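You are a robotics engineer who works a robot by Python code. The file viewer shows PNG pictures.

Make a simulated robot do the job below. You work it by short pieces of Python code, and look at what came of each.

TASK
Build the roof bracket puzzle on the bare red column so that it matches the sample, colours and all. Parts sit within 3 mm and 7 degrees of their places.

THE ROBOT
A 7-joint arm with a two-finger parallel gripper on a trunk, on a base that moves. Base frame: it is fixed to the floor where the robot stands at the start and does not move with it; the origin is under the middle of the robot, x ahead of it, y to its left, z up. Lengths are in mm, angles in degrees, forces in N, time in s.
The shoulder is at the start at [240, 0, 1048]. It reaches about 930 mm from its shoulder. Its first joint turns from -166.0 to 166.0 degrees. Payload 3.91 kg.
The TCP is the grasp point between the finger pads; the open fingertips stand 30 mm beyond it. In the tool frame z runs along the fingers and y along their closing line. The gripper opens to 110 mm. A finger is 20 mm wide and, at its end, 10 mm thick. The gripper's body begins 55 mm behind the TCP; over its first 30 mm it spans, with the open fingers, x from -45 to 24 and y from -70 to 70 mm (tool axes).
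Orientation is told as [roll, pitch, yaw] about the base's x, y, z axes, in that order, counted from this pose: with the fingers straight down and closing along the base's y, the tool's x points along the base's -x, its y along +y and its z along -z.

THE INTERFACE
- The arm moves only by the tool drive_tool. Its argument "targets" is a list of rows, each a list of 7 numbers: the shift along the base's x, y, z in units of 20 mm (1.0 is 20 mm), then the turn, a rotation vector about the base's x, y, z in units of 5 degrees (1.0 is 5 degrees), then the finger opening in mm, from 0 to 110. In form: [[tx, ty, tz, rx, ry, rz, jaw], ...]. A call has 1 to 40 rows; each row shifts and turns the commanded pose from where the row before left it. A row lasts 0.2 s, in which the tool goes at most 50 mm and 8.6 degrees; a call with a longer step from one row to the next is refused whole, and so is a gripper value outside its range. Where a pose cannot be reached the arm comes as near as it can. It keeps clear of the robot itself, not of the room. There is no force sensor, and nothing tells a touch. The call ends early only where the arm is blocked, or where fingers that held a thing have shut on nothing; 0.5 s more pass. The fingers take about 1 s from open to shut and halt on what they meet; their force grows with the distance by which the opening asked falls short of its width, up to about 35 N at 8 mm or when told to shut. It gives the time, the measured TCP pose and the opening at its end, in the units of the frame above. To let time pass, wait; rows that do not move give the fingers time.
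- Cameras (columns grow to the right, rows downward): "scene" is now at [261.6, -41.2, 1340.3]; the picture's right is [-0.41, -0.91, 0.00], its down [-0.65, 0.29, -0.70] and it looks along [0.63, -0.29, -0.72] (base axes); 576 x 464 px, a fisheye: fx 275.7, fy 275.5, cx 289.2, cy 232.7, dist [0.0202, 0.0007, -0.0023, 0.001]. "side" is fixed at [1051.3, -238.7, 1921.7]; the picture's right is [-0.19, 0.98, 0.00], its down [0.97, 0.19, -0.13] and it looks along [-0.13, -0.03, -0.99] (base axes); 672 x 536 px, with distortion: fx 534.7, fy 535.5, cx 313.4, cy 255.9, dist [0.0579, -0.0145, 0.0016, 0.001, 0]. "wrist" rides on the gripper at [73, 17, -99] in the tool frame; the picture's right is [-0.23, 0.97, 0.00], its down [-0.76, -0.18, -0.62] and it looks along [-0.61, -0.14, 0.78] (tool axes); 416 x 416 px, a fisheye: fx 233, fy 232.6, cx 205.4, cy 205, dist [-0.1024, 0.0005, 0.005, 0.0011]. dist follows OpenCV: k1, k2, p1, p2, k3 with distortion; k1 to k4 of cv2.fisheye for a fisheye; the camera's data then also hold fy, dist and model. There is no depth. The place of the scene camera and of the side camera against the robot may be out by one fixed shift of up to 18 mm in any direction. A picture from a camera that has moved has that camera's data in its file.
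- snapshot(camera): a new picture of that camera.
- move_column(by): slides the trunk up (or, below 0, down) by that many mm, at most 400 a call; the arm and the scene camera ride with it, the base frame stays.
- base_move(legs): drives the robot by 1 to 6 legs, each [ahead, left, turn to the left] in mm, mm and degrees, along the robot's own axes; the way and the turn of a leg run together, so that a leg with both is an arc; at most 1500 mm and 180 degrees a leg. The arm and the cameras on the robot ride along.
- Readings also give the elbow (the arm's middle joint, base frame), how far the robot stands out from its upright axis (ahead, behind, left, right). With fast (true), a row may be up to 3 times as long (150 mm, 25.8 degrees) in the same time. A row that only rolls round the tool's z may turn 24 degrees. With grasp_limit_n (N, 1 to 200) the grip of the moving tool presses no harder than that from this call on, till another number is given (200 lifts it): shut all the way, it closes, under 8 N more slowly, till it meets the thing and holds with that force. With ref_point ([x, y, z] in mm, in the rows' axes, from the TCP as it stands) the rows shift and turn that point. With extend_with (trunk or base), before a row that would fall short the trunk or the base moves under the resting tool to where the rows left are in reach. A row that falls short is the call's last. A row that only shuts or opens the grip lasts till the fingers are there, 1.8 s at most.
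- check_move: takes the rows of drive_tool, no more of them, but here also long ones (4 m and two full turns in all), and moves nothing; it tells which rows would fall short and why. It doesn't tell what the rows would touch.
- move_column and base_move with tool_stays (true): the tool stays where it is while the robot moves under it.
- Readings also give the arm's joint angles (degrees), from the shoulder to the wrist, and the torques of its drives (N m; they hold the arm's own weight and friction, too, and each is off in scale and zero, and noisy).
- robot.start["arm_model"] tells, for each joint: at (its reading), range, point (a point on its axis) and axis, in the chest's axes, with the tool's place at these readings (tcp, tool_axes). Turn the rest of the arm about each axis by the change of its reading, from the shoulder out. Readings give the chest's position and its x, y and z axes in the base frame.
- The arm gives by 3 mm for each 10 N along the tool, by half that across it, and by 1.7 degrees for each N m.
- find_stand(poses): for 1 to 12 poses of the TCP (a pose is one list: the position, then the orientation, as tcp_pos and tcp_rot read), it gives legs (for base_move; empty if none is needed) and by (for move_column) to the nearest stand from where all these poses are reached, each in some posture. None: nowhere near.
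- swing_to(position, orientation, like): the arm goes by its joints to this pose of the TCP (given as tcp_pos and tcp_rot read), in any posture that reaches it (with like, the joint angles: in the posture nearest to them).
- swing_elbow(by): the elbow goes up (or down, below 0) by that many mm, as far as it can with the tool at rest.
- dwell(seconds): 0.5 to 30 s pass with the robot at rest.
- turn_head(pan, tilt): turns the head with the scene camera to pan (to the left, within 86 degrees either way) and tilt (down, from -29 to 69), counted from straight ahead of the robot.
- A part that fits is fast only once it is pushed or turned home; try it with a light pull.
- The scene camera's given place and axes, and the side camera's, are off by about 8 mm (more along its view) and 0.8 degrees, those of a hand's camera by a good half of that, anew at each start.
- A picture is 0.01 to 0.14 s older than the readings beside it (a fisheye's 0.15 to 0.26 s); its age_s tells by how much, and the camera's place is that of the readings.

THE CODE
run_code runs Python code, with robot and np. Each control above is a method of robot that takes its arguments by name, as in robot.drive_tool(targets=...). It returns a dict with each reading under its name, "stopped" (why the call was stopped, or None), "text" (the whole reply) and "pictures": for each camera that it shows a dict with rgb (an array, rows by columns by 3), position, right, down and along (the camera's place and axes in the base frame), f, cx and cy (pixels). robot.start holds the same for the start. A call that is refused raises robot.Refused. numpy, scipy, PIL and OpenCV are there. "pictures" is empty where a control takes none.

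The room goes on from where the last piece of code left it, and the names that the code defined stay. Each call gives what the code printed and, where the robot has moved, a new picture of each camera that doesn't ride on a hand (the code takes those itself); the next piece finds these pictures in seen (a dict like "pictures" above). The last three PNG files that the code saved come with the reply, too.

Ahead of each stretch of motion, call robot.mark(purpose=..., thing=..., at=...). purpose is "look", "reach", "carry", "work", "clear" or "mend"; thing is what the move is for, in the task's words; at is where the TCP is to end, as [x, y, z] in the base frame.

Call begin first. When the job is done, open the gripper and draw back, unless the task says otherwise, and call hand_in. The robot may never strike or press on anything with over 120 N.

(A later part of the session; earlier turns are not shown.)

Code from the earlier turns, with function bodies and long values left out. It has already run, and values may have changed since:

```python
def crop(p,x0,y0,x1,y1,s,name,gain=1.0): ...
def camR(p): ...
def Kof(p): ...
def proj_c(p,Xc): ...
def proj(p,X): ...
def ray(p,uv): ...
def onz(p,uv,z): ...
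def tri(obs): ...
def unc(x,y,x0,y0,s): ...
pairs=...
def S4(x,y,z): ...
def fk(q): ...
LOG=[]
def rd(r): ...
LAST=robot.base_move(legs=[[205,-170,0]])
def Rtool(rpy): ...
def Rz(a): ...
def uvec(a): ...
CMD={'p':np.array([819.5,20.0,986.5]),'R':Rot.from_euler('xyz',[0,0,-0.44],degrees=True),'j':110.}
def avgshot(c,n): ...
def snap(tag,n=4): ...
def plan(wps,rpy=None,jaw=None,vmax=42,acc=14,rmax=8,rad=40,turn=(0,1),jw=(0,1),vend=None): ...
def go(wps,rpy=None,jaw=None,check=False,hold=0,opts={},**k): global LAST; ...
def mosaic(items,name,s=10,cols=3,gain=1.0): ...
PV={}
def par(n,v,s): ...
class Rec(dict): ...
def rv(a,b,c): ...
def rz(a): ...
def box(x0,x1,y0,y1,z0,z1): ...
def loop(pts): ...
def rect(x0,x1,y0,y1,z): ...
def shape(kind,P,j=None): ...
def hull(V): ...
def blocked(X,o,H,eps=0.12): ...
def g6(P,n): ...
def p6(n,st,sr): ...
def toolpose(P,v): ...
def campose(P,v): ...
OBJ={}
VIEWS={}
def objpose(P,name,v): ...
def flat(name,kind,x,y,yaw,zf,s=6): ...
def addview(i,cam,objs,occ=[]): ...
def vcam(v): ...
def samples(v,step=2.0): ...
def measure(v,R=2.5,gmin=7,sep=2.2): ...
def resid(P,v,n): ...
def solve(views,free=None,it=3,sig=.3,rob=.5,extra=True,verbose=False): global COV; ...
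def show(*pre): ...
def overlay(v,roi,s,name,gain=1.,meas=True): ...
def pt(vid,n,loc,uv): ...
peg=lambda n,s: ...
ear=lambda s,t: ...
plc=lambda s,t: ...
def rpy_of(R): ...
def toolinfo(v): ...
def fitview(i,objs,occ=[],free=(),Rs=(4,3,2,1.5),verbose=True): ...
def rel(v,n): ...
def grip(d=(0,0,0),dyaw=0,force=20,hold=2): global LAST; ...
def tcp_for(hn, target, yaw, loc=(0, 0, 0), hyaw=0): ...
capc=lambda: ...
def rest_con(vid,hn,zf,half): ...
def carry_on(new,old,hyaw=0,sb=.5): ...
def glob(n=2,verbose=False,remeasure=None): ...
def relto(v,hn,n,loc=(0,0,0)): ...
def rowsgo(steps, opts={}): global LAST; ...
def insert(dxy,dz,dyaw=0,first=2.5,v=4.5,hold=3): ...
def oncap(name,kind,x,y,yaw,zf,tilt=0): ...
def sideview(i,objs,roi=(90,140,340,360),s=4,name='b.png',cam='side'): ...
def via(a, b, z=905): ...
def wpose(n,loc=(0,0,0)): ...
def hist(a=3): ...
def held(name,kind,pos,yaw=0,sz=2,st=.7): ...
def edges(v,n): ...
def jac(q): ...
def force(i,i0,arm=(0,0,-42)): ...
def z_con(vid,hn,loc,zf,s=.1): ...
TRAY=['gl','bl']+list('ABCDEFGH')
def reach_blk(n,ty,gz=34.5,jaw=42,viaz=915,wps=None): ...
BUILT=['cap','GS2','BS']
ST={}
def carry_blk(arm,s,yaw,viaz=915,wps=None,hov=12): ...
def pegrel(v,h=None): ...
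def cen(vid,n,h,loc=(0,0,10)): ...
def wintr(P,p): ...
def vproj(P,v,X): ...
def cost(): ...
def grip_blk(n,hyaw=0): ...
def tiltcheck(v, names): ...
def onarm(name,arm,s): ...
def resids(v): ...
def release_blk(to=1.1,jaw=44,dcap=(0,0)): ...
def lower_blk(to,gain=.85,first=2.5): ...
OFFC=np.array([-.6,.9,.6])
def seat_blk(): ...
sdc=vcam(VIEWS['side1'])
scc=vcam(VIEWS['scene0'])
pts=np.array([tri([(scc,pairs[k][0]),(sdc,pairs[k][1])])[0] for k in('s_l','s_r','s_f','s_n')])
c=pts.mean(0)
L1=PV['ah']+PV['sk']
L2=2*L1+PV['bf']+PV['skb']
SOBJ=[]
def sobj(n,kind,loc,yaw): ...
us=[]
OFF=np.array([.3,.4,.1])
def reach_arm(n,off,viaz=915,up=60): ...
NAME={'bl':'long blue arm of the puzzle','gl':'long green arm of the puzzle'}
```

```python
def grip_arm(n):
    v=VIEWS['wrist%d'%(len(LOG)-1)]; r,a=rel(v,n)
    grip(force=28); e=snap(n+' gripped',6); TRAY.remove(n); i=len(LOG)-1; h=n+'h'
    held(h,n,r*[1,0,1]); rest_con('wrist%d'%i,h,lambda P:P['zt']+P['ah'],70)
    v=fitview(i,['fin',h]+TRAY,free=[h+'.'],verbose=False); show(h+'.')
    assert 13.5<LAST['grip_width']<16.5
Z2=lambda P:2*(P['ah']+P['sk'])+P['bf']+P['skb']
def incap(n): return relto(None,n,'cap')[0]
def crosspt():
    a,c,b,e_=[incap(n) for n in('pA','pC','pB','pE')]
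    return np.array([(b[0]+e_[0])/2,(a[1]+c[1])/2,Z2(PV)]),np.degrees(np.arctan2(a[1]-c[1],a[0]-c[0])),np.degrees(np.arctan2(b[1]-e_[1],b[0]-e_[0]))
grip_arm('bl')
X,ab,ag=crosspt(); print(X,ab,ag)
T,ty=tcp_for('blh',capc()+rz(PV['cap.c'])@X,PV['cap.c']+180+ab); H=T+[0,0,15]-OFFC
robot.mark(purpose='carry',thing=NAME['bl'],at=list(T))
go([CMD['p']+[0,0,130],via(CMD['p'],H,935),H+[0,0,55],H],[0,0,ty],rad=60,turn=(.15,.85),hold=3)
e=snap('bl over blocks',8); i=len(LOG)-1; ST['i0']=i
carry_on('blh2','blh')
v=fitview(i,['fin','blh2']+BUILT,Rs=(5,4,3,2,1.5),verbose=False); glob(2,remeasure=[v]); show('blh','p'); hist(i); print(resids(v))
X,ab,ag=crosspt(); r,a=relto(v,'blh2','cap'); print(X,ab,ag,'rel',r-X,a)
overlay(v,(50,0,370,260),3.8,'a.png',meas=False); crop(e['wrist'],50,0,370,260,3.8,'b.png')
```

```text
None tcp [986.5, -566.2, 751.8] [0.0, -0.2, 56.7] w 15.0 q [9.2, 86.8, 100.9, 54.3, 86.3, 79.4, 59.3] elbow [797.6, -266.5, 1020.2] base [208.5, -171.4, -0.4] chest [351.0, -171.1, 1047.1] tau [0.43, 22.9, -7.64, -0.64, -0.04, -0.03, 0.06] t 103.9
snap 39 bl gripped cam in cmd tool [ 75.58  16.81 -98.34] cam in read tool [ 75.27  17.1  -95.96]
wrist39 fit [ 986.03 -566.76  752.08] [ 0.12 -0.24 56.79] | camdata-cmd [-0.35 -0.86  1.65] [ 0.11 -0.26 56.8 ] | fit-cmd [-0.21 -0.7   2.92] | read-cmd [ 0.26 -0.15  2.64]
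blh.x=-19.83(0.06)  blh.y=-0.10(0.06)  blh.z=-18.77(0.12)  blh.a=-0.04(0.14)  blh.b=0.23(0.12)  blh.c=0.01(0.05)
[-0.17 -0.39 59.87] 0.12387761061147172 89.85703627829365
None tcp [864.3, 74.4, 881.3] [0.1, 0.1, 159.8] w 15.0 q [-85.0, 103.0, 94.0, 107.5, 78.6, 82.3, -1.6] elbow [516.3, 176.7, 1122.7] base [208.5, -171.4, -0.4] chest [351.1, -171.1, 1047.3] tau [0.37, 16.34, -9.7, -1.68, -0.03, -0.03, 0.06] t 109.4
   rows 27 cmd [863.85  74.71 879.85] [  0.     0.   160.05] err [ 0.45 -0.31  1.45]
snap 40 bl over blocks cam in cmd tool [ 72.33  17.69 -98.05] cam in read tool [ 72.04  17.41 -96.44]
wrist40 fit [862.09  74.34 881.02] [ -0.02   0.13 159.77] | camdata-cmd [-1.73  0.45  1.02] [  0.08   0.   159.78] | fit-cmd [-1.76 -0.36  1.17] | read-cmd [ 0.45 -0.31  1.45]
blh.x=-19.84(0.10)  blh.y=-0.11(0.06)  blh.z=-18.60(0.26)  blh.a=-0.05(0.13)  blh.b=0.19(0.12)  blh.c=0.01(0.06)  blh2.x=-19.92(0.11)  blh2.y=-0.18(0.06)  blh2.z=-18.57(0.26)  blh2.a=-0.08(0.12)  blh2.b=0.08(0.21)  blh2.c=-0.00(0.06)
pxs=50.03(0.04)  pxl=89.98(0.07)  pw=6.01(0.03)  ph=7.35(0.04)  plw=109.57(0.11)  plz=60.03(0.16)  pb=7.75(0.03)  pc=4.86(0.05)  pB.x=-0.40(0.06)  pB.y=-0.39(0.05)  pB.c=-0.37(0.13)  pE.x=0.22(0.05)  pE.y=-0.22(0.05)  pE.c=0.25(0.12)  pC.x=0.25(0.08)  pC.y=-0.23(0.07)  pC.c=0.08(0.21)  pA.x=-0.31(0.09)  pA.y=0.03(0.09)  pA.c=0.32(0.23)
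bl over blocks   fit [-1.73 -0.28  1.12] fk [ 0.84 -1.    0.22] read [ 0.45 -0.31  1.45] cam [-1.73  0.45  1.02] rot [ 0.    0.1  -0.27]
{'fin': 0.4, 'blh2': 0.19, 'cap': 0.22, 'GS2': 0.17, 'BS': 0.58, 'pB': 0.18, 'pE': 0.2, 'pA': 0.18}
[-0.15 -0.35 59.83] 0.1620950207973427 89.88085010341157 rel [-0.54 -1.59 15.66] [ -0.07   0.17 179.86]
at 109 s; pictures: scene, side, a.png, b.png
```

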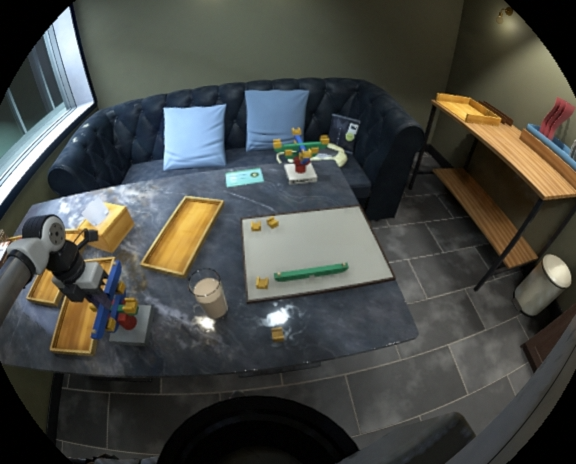

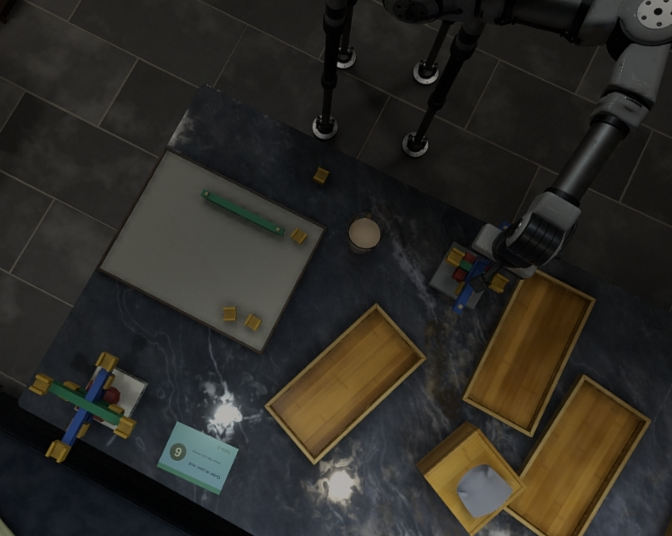

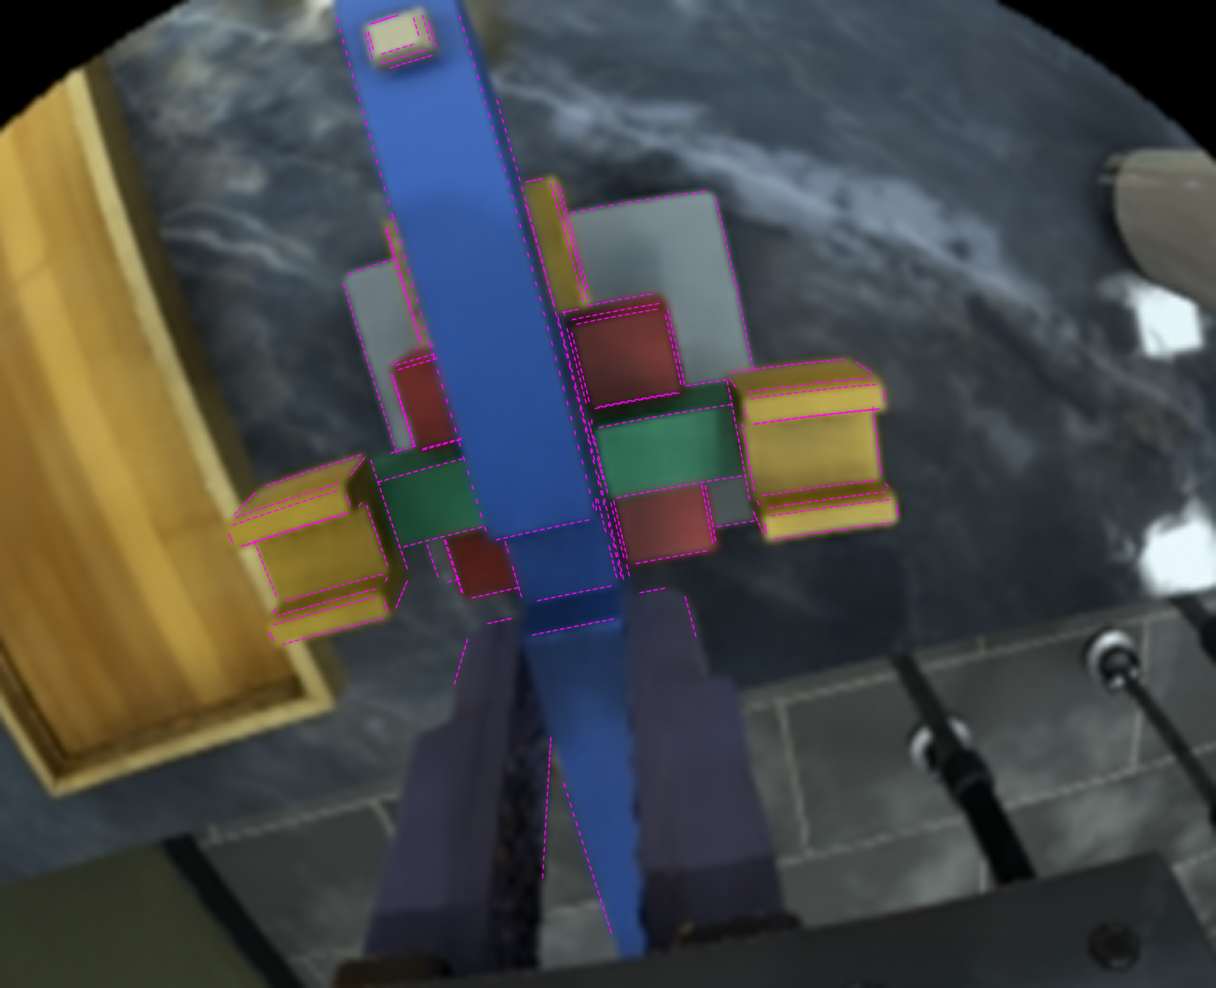

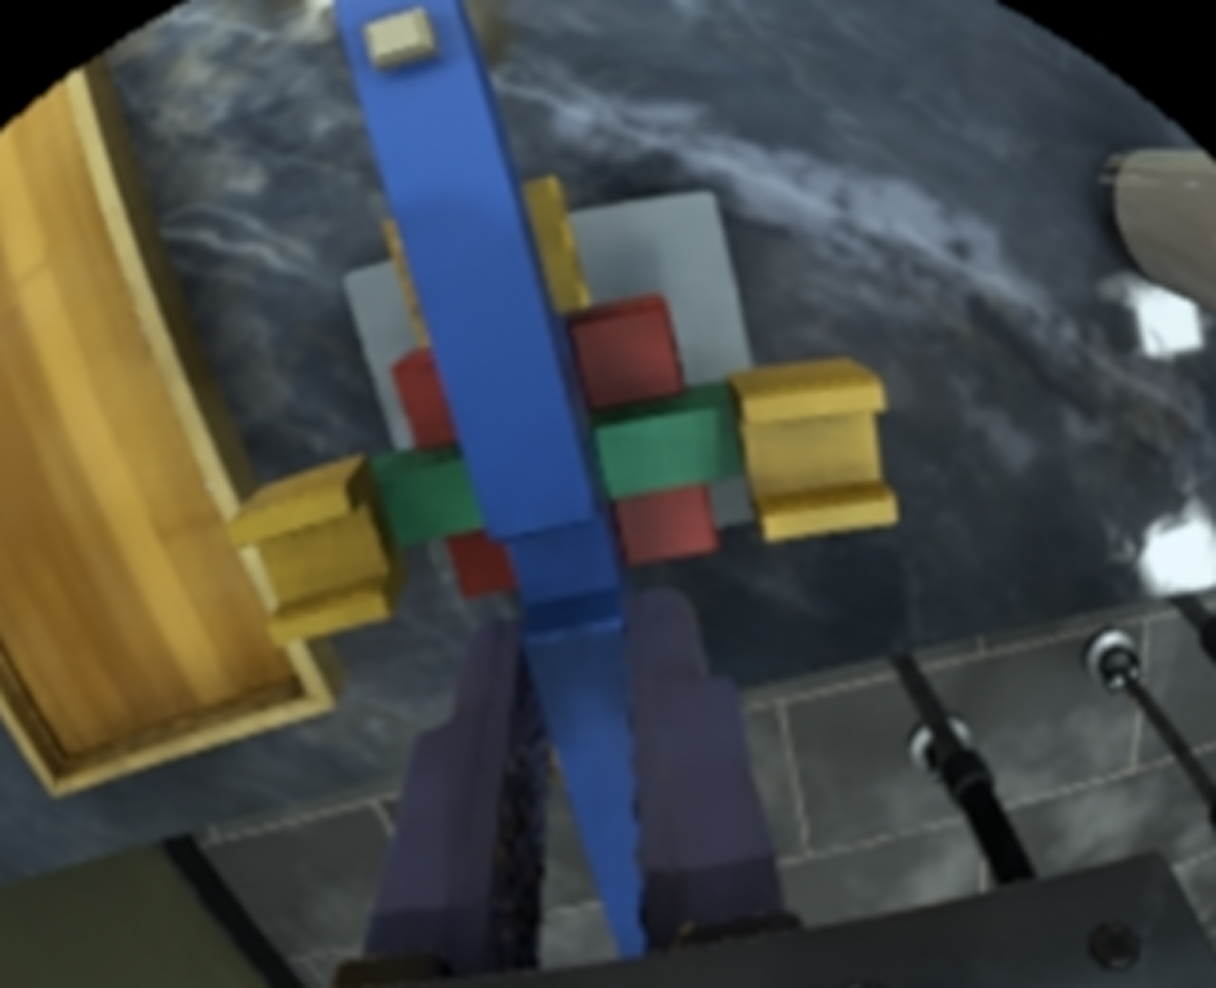

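```python
d=rz(PV['cap.c'])@np.array([.5,1.4,0])
insert(d,15.66-5,.3,first=3,v=2.7)
def look_arm(tag,new,old):
    e=snap(tag,8); i=len(LOG)-1; carry_on(new,old,sb=.7)
    v=fitview(i,['fin',new]+BUILT,free=[new+'.'],verbose=False); show(new+'.'); print(resids(v))
    X,ab,ag=crosspt(); r,a=relto(v,new,'cap'); F=force(i,ST['i0'],rz(CMD['yaw'])@[-20,0,-42]); print('rel',r-X,a,'force',F)
    ST.update(r=r-X,a=a,F=F)
    overlay(v,(50,0,370,260),3.8,'a.png',meas=False); return v
v=look_arm('bl entering','blh3','blh2')
```

```text
None tcp [865.2, 75.2, 870.8] [0.0, 0.1, 160.4] w 15.0 q [-84.7, 102.3, 95.1, 107.2, 79.6, 81.6, -2.0] elbow [520.0, 174.1, 1120.8] base [208.5, -171.4, -0.4] chest [351.0, -171.1, 1047.3] tau [0.37, 16.71, -9.75, -1.56, -0.02, -0.05, 0.07] t 111.1
   cmd [864.8   75.85 869.19] 160.35359734366776 err [ 0.4  -0.65  1.61]
snap 41 bl entering cam in cmd tool [ 71.72  16.5  -98.71] cam in read tool [ 71.28  16.08 -96.98]
wrist41 fit [863.49  76.23 870.32] [  0.01   0.09 160.27] | camdata-cmd [-2.13  1.51  1.72] [  0.02  -0.01 160.41] | fit-cmd [-1.3   0.38  1.13] | read-cmd [ 0.4  -0.65  1.61]
blh3.x=-19.93(0.07)  blh3.y=-0.20(0.05)  blh3.z=-18.53(0.10)  blh3.a=-0.05(0.12)  blh3.b=-0.01(0.19)  blh3.c=-0.01(0.05)
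{'fin': 0.43, 'blh3': 0.18, 'cap': 0.21, 'GS2': 0.19, 'BS': 0.39, 'pB': 0.17, 'pE': 0.23, 'pC': 0.96, 'pA': 0.23}
rel [0.14 0.76 5.05] [  -0.04    0.09 -179.66] force [-0.01 -0.   -0.39]
at 111 s; pictures: scene, side, a.png
```

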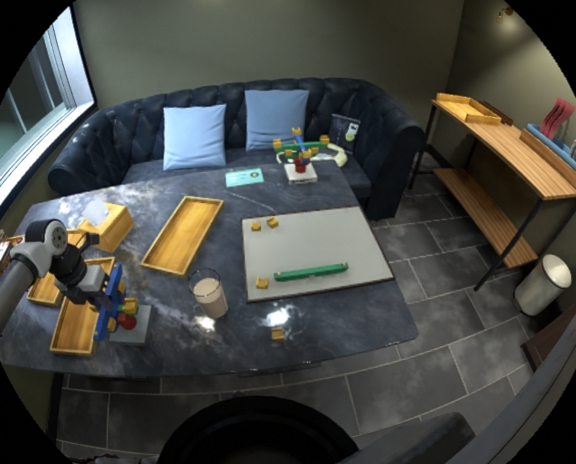

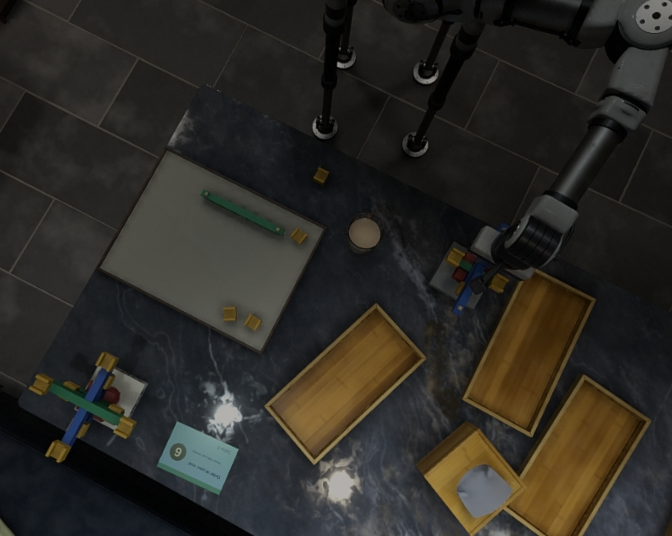

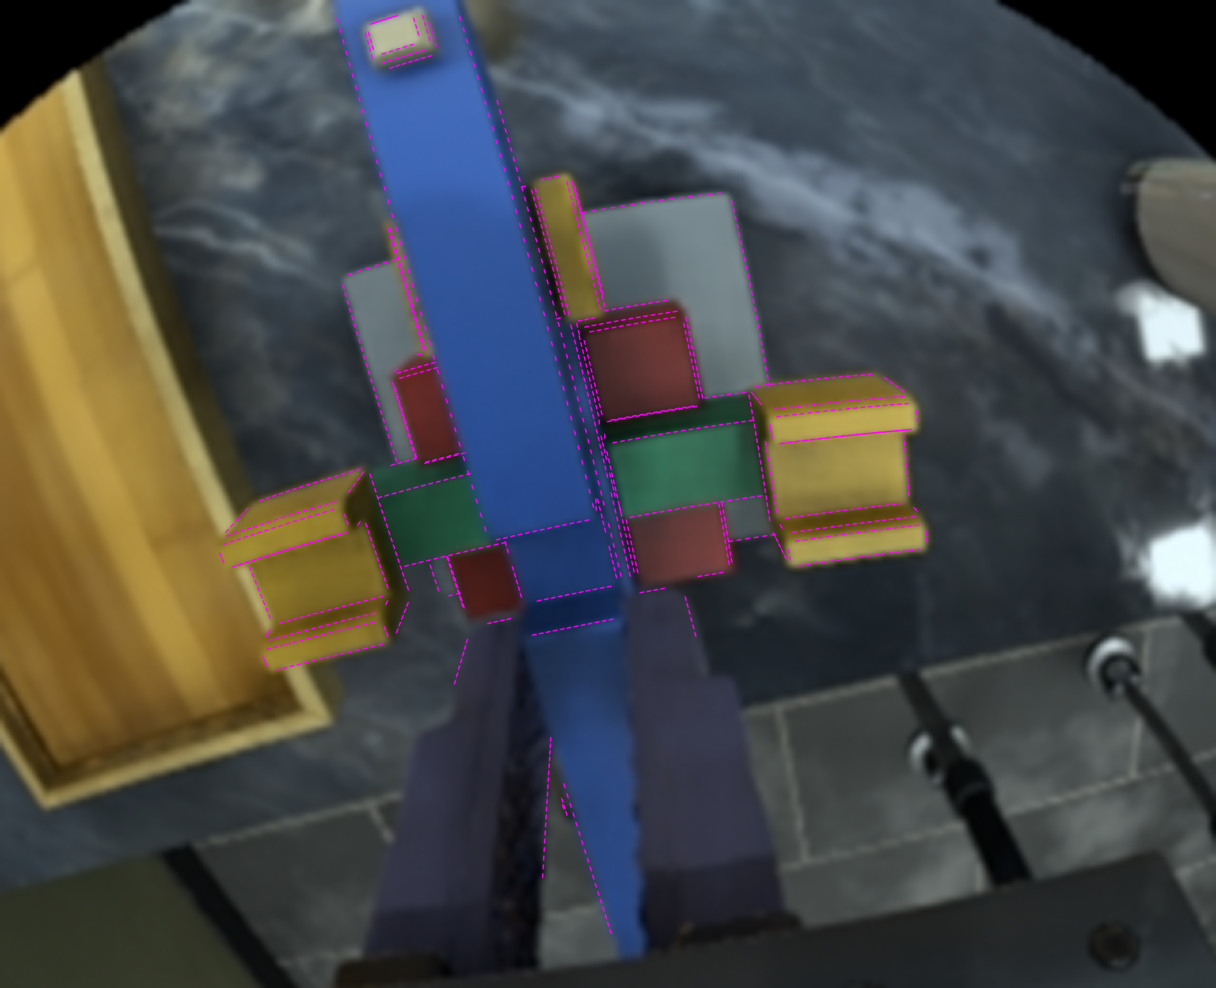

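```python
VIEWS.pop('wrist41')
d=rz(PV['cap.c'])@np.array([-.1,-.5,0])
insert(d,5.0,0,first=2.6,v=2.5)
v=look_arm('bl seated','blh4','blh3')
```

```text
None tcp [864.0, 75.0, 863.3] [0.0, 0.1, 160.4] w 15.0 q [-84.8, 101.9, 95.6, 107.6, 80.1, 81.1, -2.3] elbow [520.0, 175.4, 1117.1] base [208.5, -171.4, -0.4] chest [351.0, -171.1, 1047.3] tau [0.36, 16.61, -9.71, -1.3, -0.03, -0.03, 0.06] t 112.4
   cmd [864.53  75.41 864.19] 160.35359734366776 err [-0.53 -0.41 -0.89]
snap 42 bl seated cam in cmd tool [ 71.28  16.83 -98.11] cam in read tool [ 71.8   16.32 -98.87]
wrist42 fit [862.32  75.42 864.74] [ -0.     0.11 160.29] | camdata-cmd [-2.5   1.23  0.96] [  0.11   0.09 160.33] | fit-cmd [-2.21  0.01  0.55] | read-cmd [-0.53 -0.41 -0.89]
blh4.x=-19.95(0.07)  blh4.y=-0.20(0.05)  blh4.z=-18.50(0.10)  blh4.a=-0.07(0.13)  blh4.b=-0.07(0.18)  blh4.c=0.01(0.05)
{'fin': 0.37, 'blh4': 0.22, 'cap': 0.23, 'GS2': 0.2, 'BS': 0.34, 'pB': 0.19, 'pE': 0.2, 'pA': 0.13}
rel [-0.65 -0.38 -0.5 ] [  -0.07    0.04 -179.64] force [ 0.06  0.1  -0.22]
at 112 s; pictures: scene, side, a.png
```

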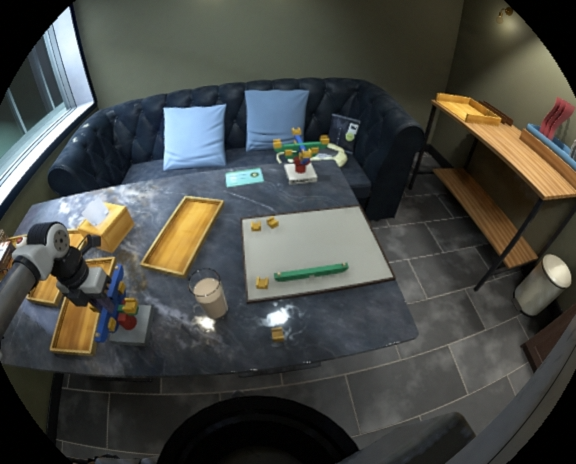

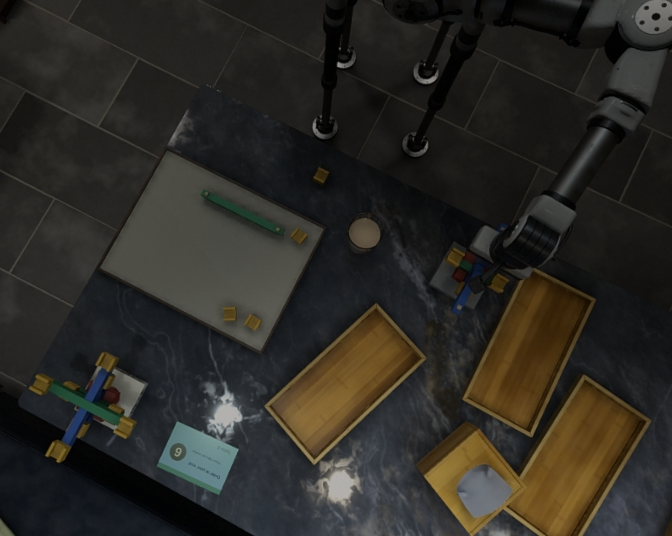

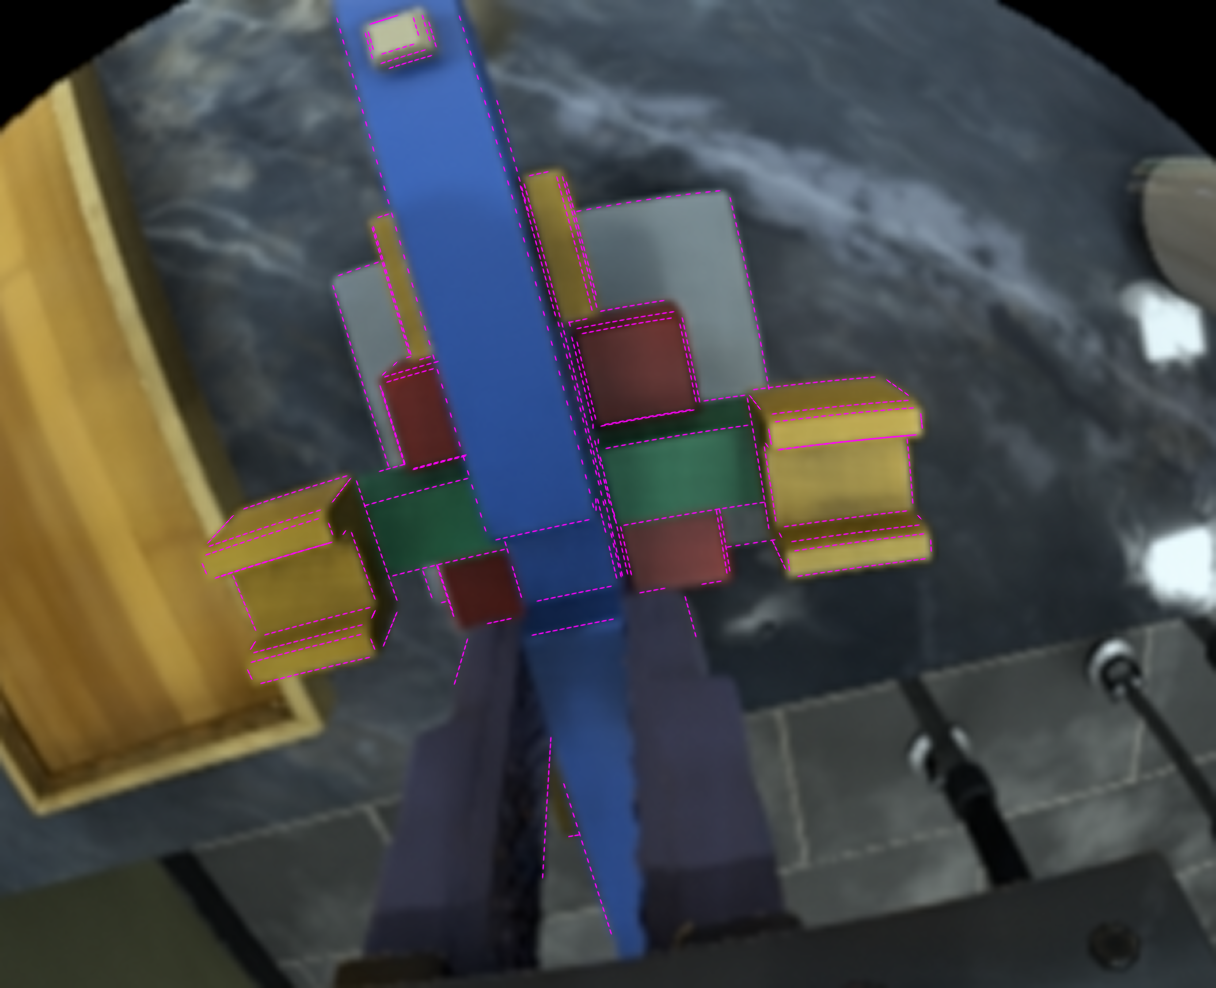

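```python
VIEWS.pop('wrist42')
d=rz(PV['cap.c'])@np.array([.6,.2,0])
rowsgo([(d[0],d[1],0,0,0),(0,0,-.3,0,0)]+[(0,0,0,0,0)]*2)
v=look_arm('bl seated 2','blh5','blh4')
```

```text
None tcp [864.6, 74.7, 862.9] [0.0, 0.1, 160.4] w 15.0 q [-84.6, 101.9, 95.6, 107.5, 80.1, 81.1, -2.3] elbow [521.1, 173.8, 1115.9] base [208.5, -171.4, -0.4] chest [351.0, -171.1, 1047.3] tau [0.28, 16.35, -9.65, -1.44, -0.02, -0.06, 0.07] t 113.3
   cmd [865.16  75.4  863.89] 160.35359734366776 err [-0.56 -0.7  -0.99]
snap 43 bl seated 2 cam in cmd tool [ 71.89  17.76 -97.71] cam in read tool [ 72.35  16.97 -98.57]
wrist43 fit [863.11  75.06 864.61] [ -0.02   0.12 160.28] | camdata-cmd [-2.07  0.2   0.48] [  0.06   0.16 160.31] | fit-cmd [-2.06 -0.34  0.71] | read-cmd [-0.56 -0.7  -0.99]
blh5.x=-19.97(0.06)  blh5.y=-0.19(0.05)  blh5.z=-18.46(0.10)  blh5.a=-0.07(0.12)  blh5.b=-0.13(0.18)  blh5.c=0.02(0.05)
{'fin': 0.39, 'blh5': 0.21, 'cap': 0.21, 'GS2': 0.25, 'BS': 0.17, 'pB': 0.18, 'pE': 0.17, 'pA': 0.15}
rel [ 0.23 -0.46 -0.59] [  -0.09   -0.01 -179.62] force [-0.06  0.    0.16]
at 113 s; pictures: scene, side, a.png
```

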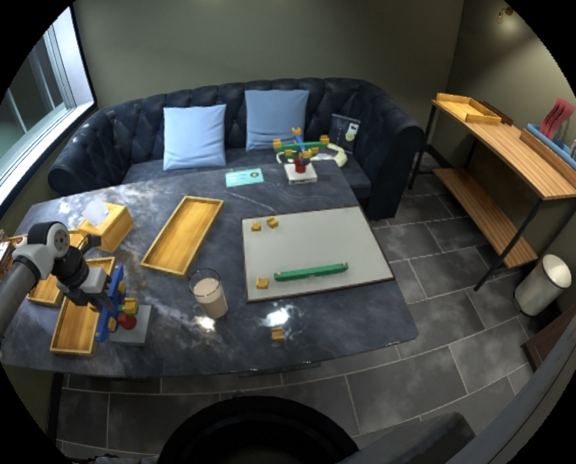

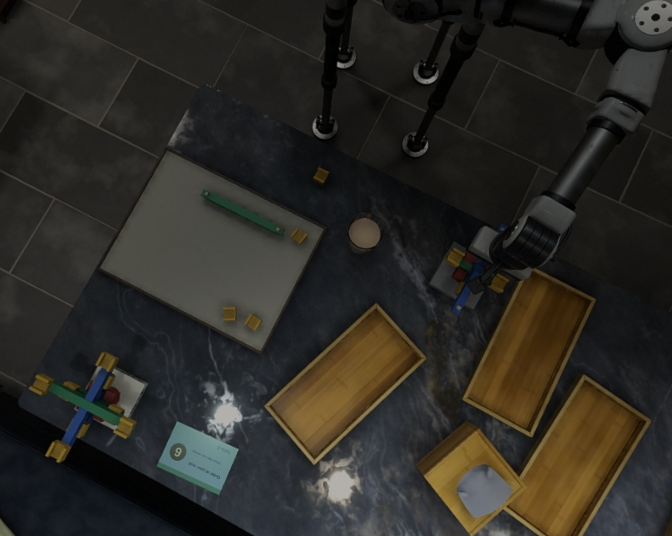

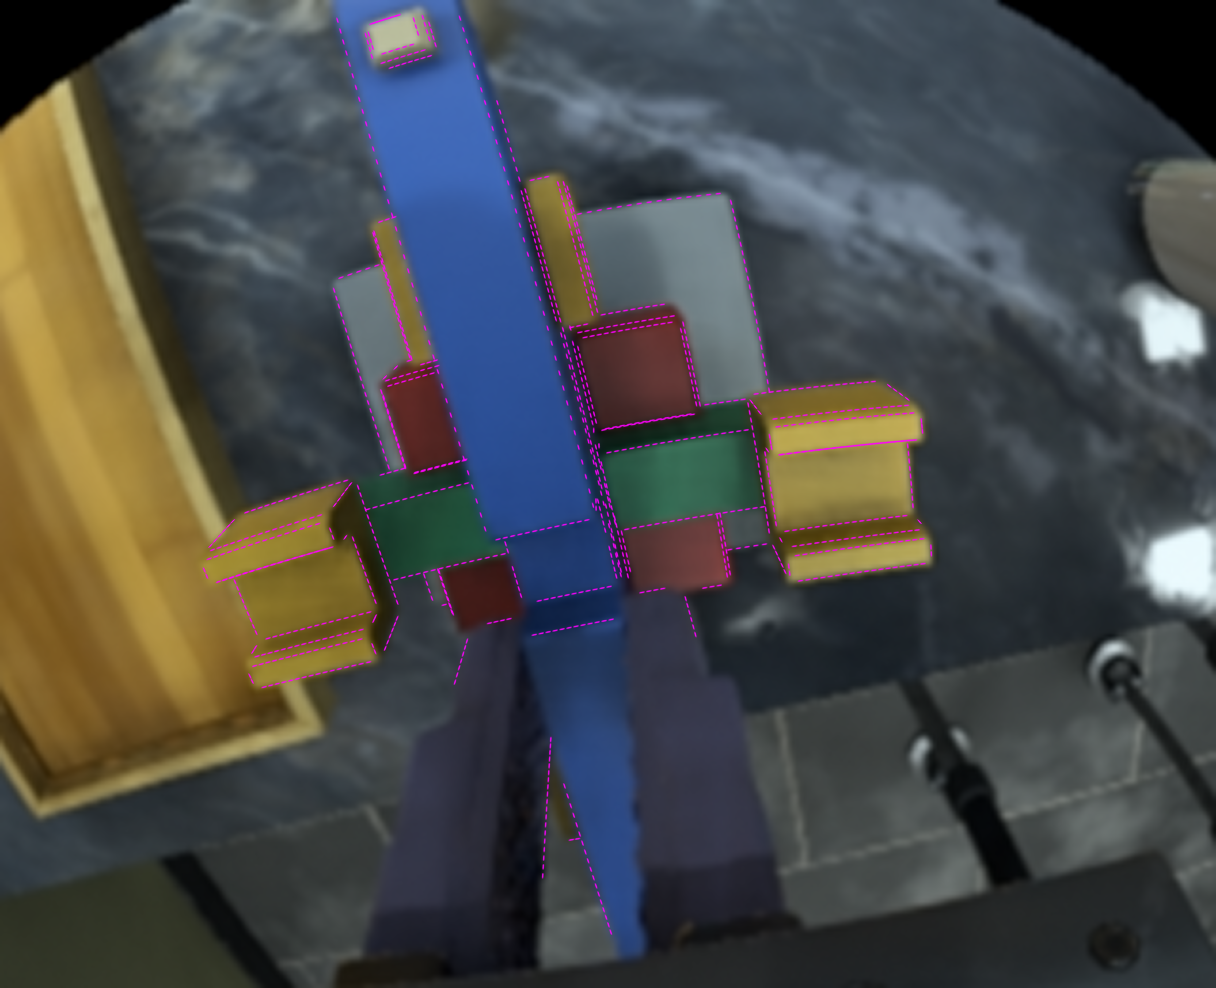

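```python
robot.mark(purpose='clear',thing=NAME['bl'],at=list(CMD['p']))
rowsgo([(0,0,0,0,34)])
e=snap('bl released',8); i=len(LOG)-1
par('dz2',-.5,.6); Z2=lambda P:2*(P['ah']+P['sk'])+P['bf']+P['skb']+P['dz2']
oncap('BL','bl',0,-.7,0,Z2); BUILT.append('BL')
v=fitview(i,BUILT,free=['BL.','dz2'],verbose=False); glob(1,remeasure=[v]); show('BL','dz2','sk'); print(resids(v),crosspt()); o=tiltcheck(v,['BL'])
overlay(v,(50,0,370,260),3.8,'a.png',meas=False)
assert abs(PV['BL.x'])<.9 and resids(v)['BL']<.4
v=reach_arm('gl',22)
```

```text
None tcp [864.6, 74.8, 862.9] [0.0, 0.1, 160.4] w 34.1 q [-84.6, 101.9, 95.6, 107.5, 80.1, 81.1, -2.3] elbow [521.1, 173.8, 1115.9] base [208.5, -171.4, -0.4] chest [351.0, -171.1, 1047.3] tau [0.22, 16.49, -9.61, -1.21, 0.01, -0.1, 0.06] t 114.1
   cmd [865.16  75.4  863.89] 160.35359734366776 err [-0.56 -0.6  -0.99]
snap 44 bl released cam in cmd tool [ 71.89  17.76 -97.71] cam in read tool [ 72.38  17.07 -98.57]
wrist44 fit [863.15  75.06 864.68] [  0.     0.08 160.27] | camdata-cmd [-2.08  0.21  0.49] [  0.06   0.15 160.31] | fit-cmd [-2.01 -0.33  0.79] | read-cmd [-0.56 -0.6  -0.99]
BL.x=0.10(0.08)  BL.y=-0.75(0.08)  BL.c=0.33(0.06)  BL.z=0.00(0.00)  BL.a=0.00(0.00)  BL.b=0.00(0.00)
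dz2=-0.77(0.19)
sk=0.57(0.11)  skb=0.81(0.08)
{'cap': 0.21, 'GS2': 0.21, 'BS': 0.42, 'pB': 0.16, 'pE': 0.17, 'pC': 0.42, 'pA': 0.11, 'BL': 0.19} (array([-0.13, -0.36, 59.02]), np.float64(0.20253276734120398), np.float64(89.87260741805085))
  moved? BL [ 0.2  -0.07  0.3   0.31  0.7   0.1 ]
None tcp [846.0, -420.3, 749.9] [-0.1, 0.1, 74.9] w 34.1 q [-21.4, 92.0, 105.4, 108.7, 93.1, 74.8, 17.2] elbow [797.1, -72.1, 1052.4] base [208.5, -171.4, -0.4] chest [351.0, -171.1, 1047.3] tau [0.2, 16.88, -9.48, 0.28, -0.05, -0.05, 0.06] t 119.0
   rows 24 cmd [ 846.38 -419.25  749.16] [ 0.    0.   74.53] err [-0.38 -1.05  0.74]
snap 45 gl at grasp cam in cmd tool [ 74.02  18.7  -97.94] cam in read tool [ 72.96  18.93 -97.11]
wrist45 fit [ 846.03 -418.78  750.47] [-0.01 -0.05 74.84] | camdata-cmd [-1.71  0.88  1.01] [ 0.02 -0.06 74.87] | fit-cmd [-0.34  0.47  1.31] | read-cmd [-0.38 -1.05  0.74]
(array([-21.92,  -0.5 , -17.19]), array([ 0.01,  0.05, -0.37])) {'fin': 0.29, 'gl': 0.17, 'F': 0.44, 'H': 0.19}
at 119 s; pictures: scene, side, a.png, c.png
```

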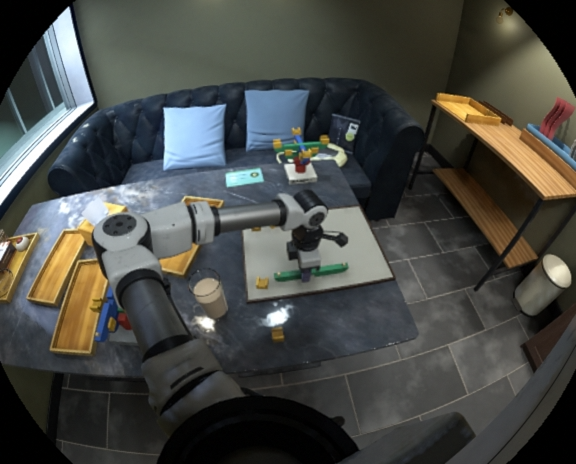

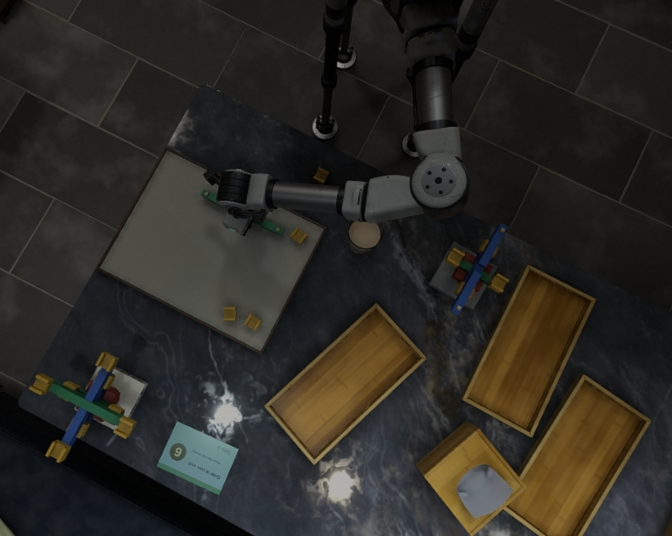

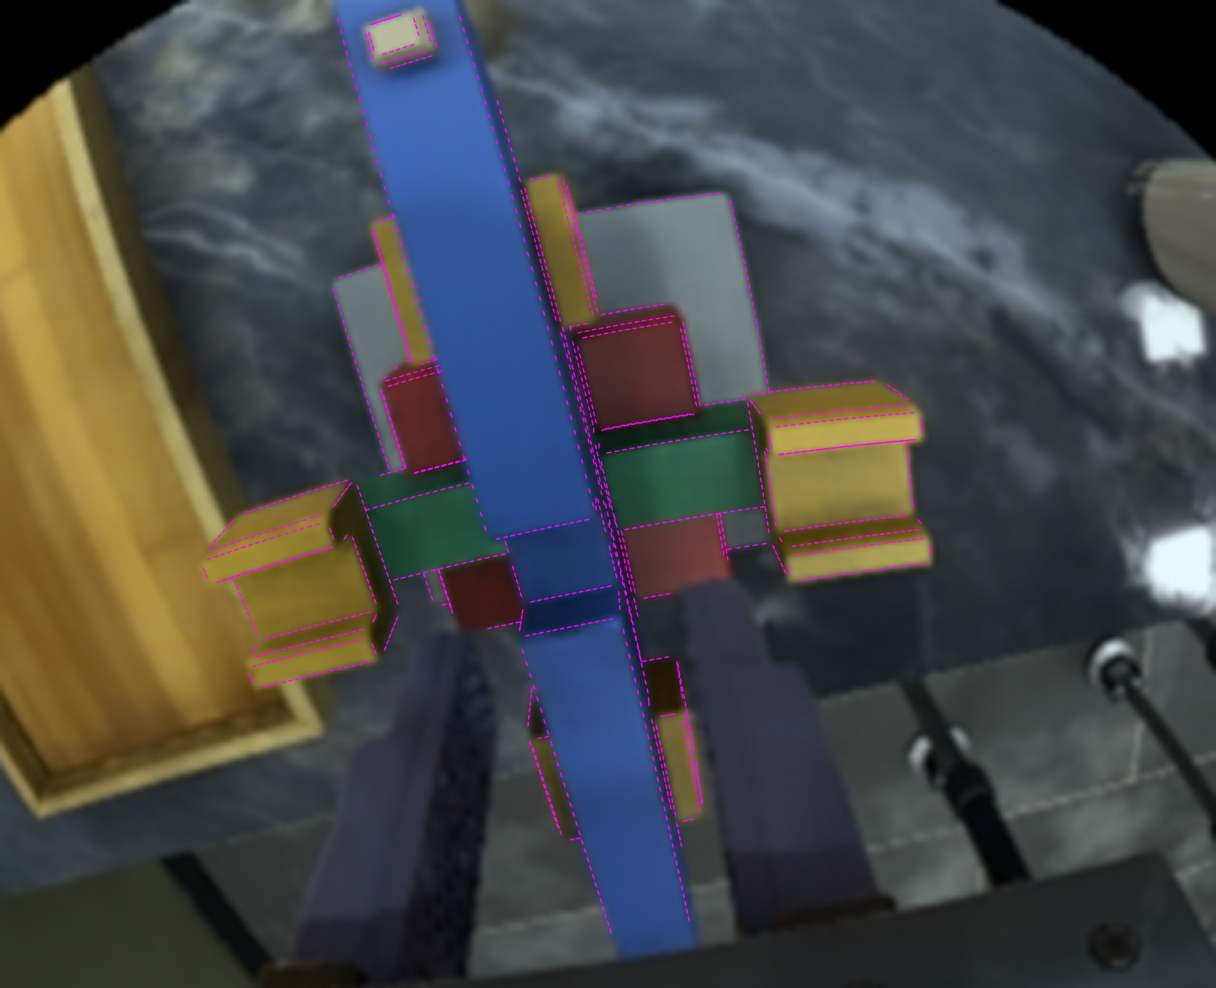

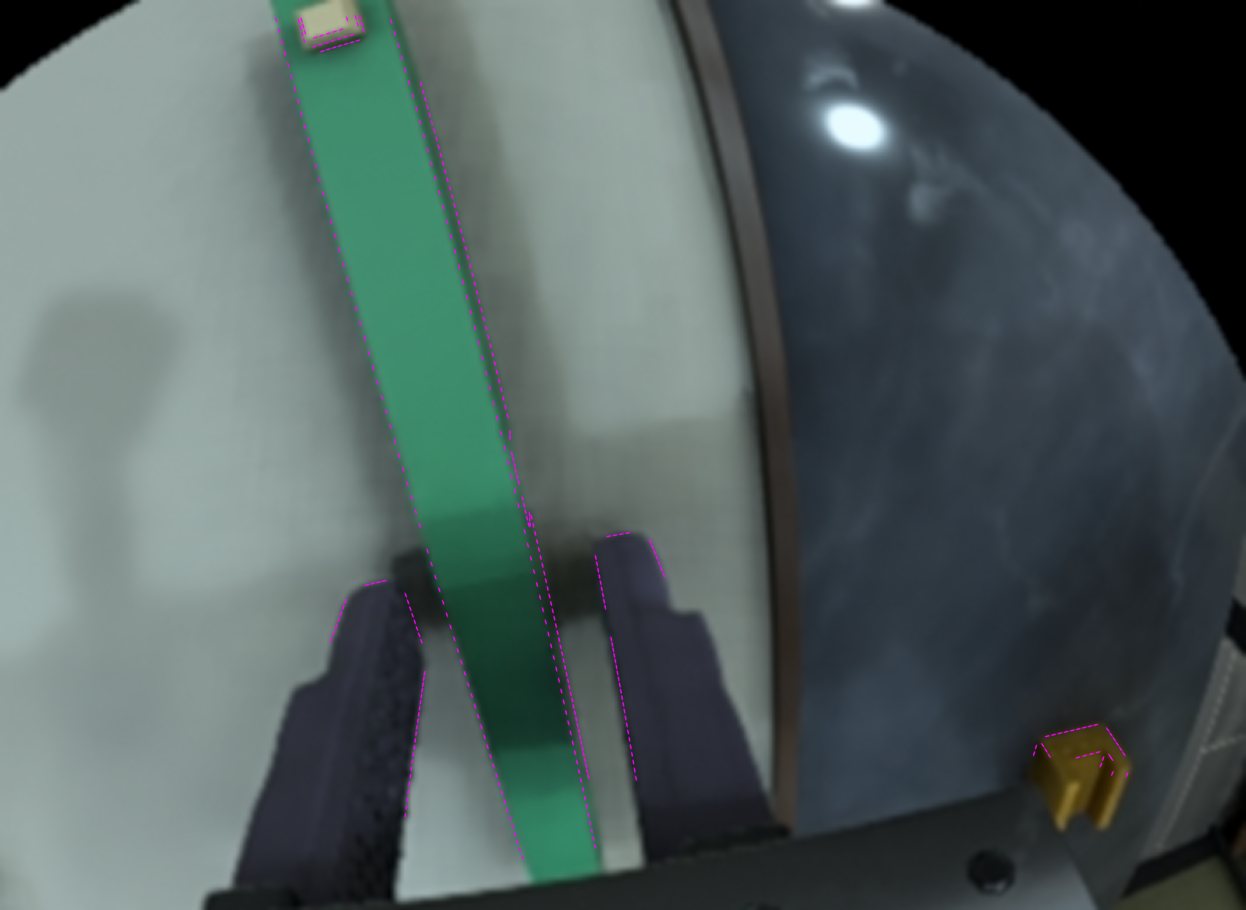

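```python
n='gl'; r,a=rel(v,n)
grip(d=rz(CMD['yaw'])@[-1.7,-.4,1.2],dyaw=-.3,force=28); e=snap(n+' gripped',10); TRAY.remove(n); i=len(LOG)-1; h=n+'h'
held(h,n,(-20.2,0,-18.4)); rest_con('wrist%d'%i,h,lambda P:P['zt']+P['ah'],70)
v=fitview(i,['fin',h]+TRAY,free=[h+'.'],verbose=False); show(h+'.')
assert 13.5<LAST['grip_width']<16.5 and -22.5<PV['glh.x']<-19
X,ab,ag=crosspt(); X[1]=PV['BL.y']; X[0]=(X[0]+PV['BL.x'])/2; print(X,ab,ag)
OFFC=np.array([-1.2,.4,.9])
T,ty=tcp_for('glh',capc()+rz(PV['cap.c'])@X,PV['cap.c']+ag); H=T+[0,0,28]-OFFC
robot.mark(purpose='carry',thing=NAME['gl'],at=list(T))
go([CMD['p']+[0,0,135],via(CMD['p'],H,945),H+[0,0,50],H],[0,0,ty],rad=55,turn=(.15,.85),hold=3)
e=snap('gl over notch',10); i=len(LOG)-1; ST['i0']=i
carry_on('glh2','glh',sb=.2)
v=fitview(i,['fin','glh2']+BUILT,Rs=(5,4,3,2,1.5),verbose=False); glob(2,remeasure=[v]); show('glh','BL','dz2'); hist(i); print(resids(v))
X,ab,ag=crosspt(); r,a=relto(v,'glh2','cap'); print(X,ab,ag,'rel',r-X,a,'to blue',relto(v,'glh2','BL',(0,0,-PV['ah'])))
overlay(v,(20,0,400,260),3.2,'a.png',meas=False)
mosaic([(LOG[k]['wrist'],156,18,18) for k in(39,40,46,47)],'b.png',cols=2)
```

```text
None tcp [846.3, -421.7, 750.6] [0.0, 0.0, 74.2] w 15.2 q [-21.1, 92.1, 105.2, 108.5, 92.9, 74.9, 17.7] elbow [800.0, -75.2, 1050.3] base [208.5, -171.4, -0.4] chest [351.0, -171.1, 1047.3] tau [0.46, 16.53, -9.37, 0.02, -0.01, -0.02, 0.07] t 120.5
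snap 46 gl gripped cam in cmd tool [ 74.4   16.92 -98.64] cam in read tool [ 73.73  17.07 -98.4 ]
wrist46 fit [ 846.04 -420.98  751.76] [-0.07 -0.07 74.32] | camdata-cmd [ 0.22 -0.07  1.76] [ 0.01 -0.1  74.33] | fit-cmd [-0.26  0.02  1.39] | read-cmd [-0.01 -0.7   0.24]
glh.x=-19.96(0.13)  glh.y=-0.09(0.07)  glh.z=-18.47(0.23)  glh.a=0.00(0.14)  glh.b=0.07(0.13)  glh.c=0.10(0.06)
[-0.01 -0.75 59.02] 0.20253276734120398 89.87260741805085
None tcp [889.1, 86.6, 892.8] [-0.1, 0.1, 70.0] w 15.2 q [-81.7, 95.8, 87.5, 101.1, 83.7, 91.3, 90.0] elbow [544.1, 175.0, 1083.2] base [208.5, -171.4, -0.4] chest [351.0, -171.1, 1047.5] tau [0.49, 17.74, -9.95, -0.77, -0.06, -0.01, 0.06] t 125.4
   rows 24 cmd [889.97  86.96 891.58] [ 0.   0.  69.7] err [-0.87 -0.36  1.22]
snap 47 gl over notch cam in cmd tool [ 73.49  16.92 -99.72] cam in read tool [ 72.94  16.44 -98.4 ]
wrist47 fit [888.65  87.22 892.92] [-0.04 -0.08 69.82] | camdata-cmd [0.42 0.62 2.69] [-0.07  0.03 69.95] | fit-cmd [-1.31  0.26  1.33] | read-cmd [-0.87 -0.36  1.22]
glh.x=-19.91(0.15)  glh.y=-0.06(0.07)  glh.z=-18.26(0.31)  glh.a=0.00(0.13)  glh.b=0.11(0.13)  glh.c=0.09(0.06)  glh2.x=-19.88(0.16)  glh2.y=-0.04(0.07)  glh2.z=-18.24(0.33)  glh2.a=-0.00(0.13)  glh2.b=0.13(0.20)  glh2.c=0.11(0.06)
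BL.x=0.12(0.05)  BL.y=-0.71(0.06)  BL.c=0.29(0.05)  BL.z=0.00(0.00)  BL.a=0.00(0.00)  BL.b=0.00(0.00)
dz2=-0.71(0.16)
gl over notch    fit [-1.23  0.28  1.47] fk [ 0.23 -1.17  0.98] read [-0.87 -0.36  1.22] cam [0.42 0.62 2.69] rot [-0.03 -0.06  0.12]
{'fin': 0.24, 'glh2': 0.14, 'cap': 0.13, 'GS2': 0.17, 'BS': 0.28, 'pE': 0.23, 'pC': 0.16, 'pA': 0.11, 'BL': 0.1}
[-0.11 -0.38 59.14] 0.25195446964819107 89.86782166071707 rel [ 0.07 -0.43 28.51] [-0.03  0.08 90.01] to blue (array([-0.15, -0.13,  5.32]), array([-0.03,  0.08, 89.72]))
at 125 s; pictures: scene, side, a.png, b.png
```

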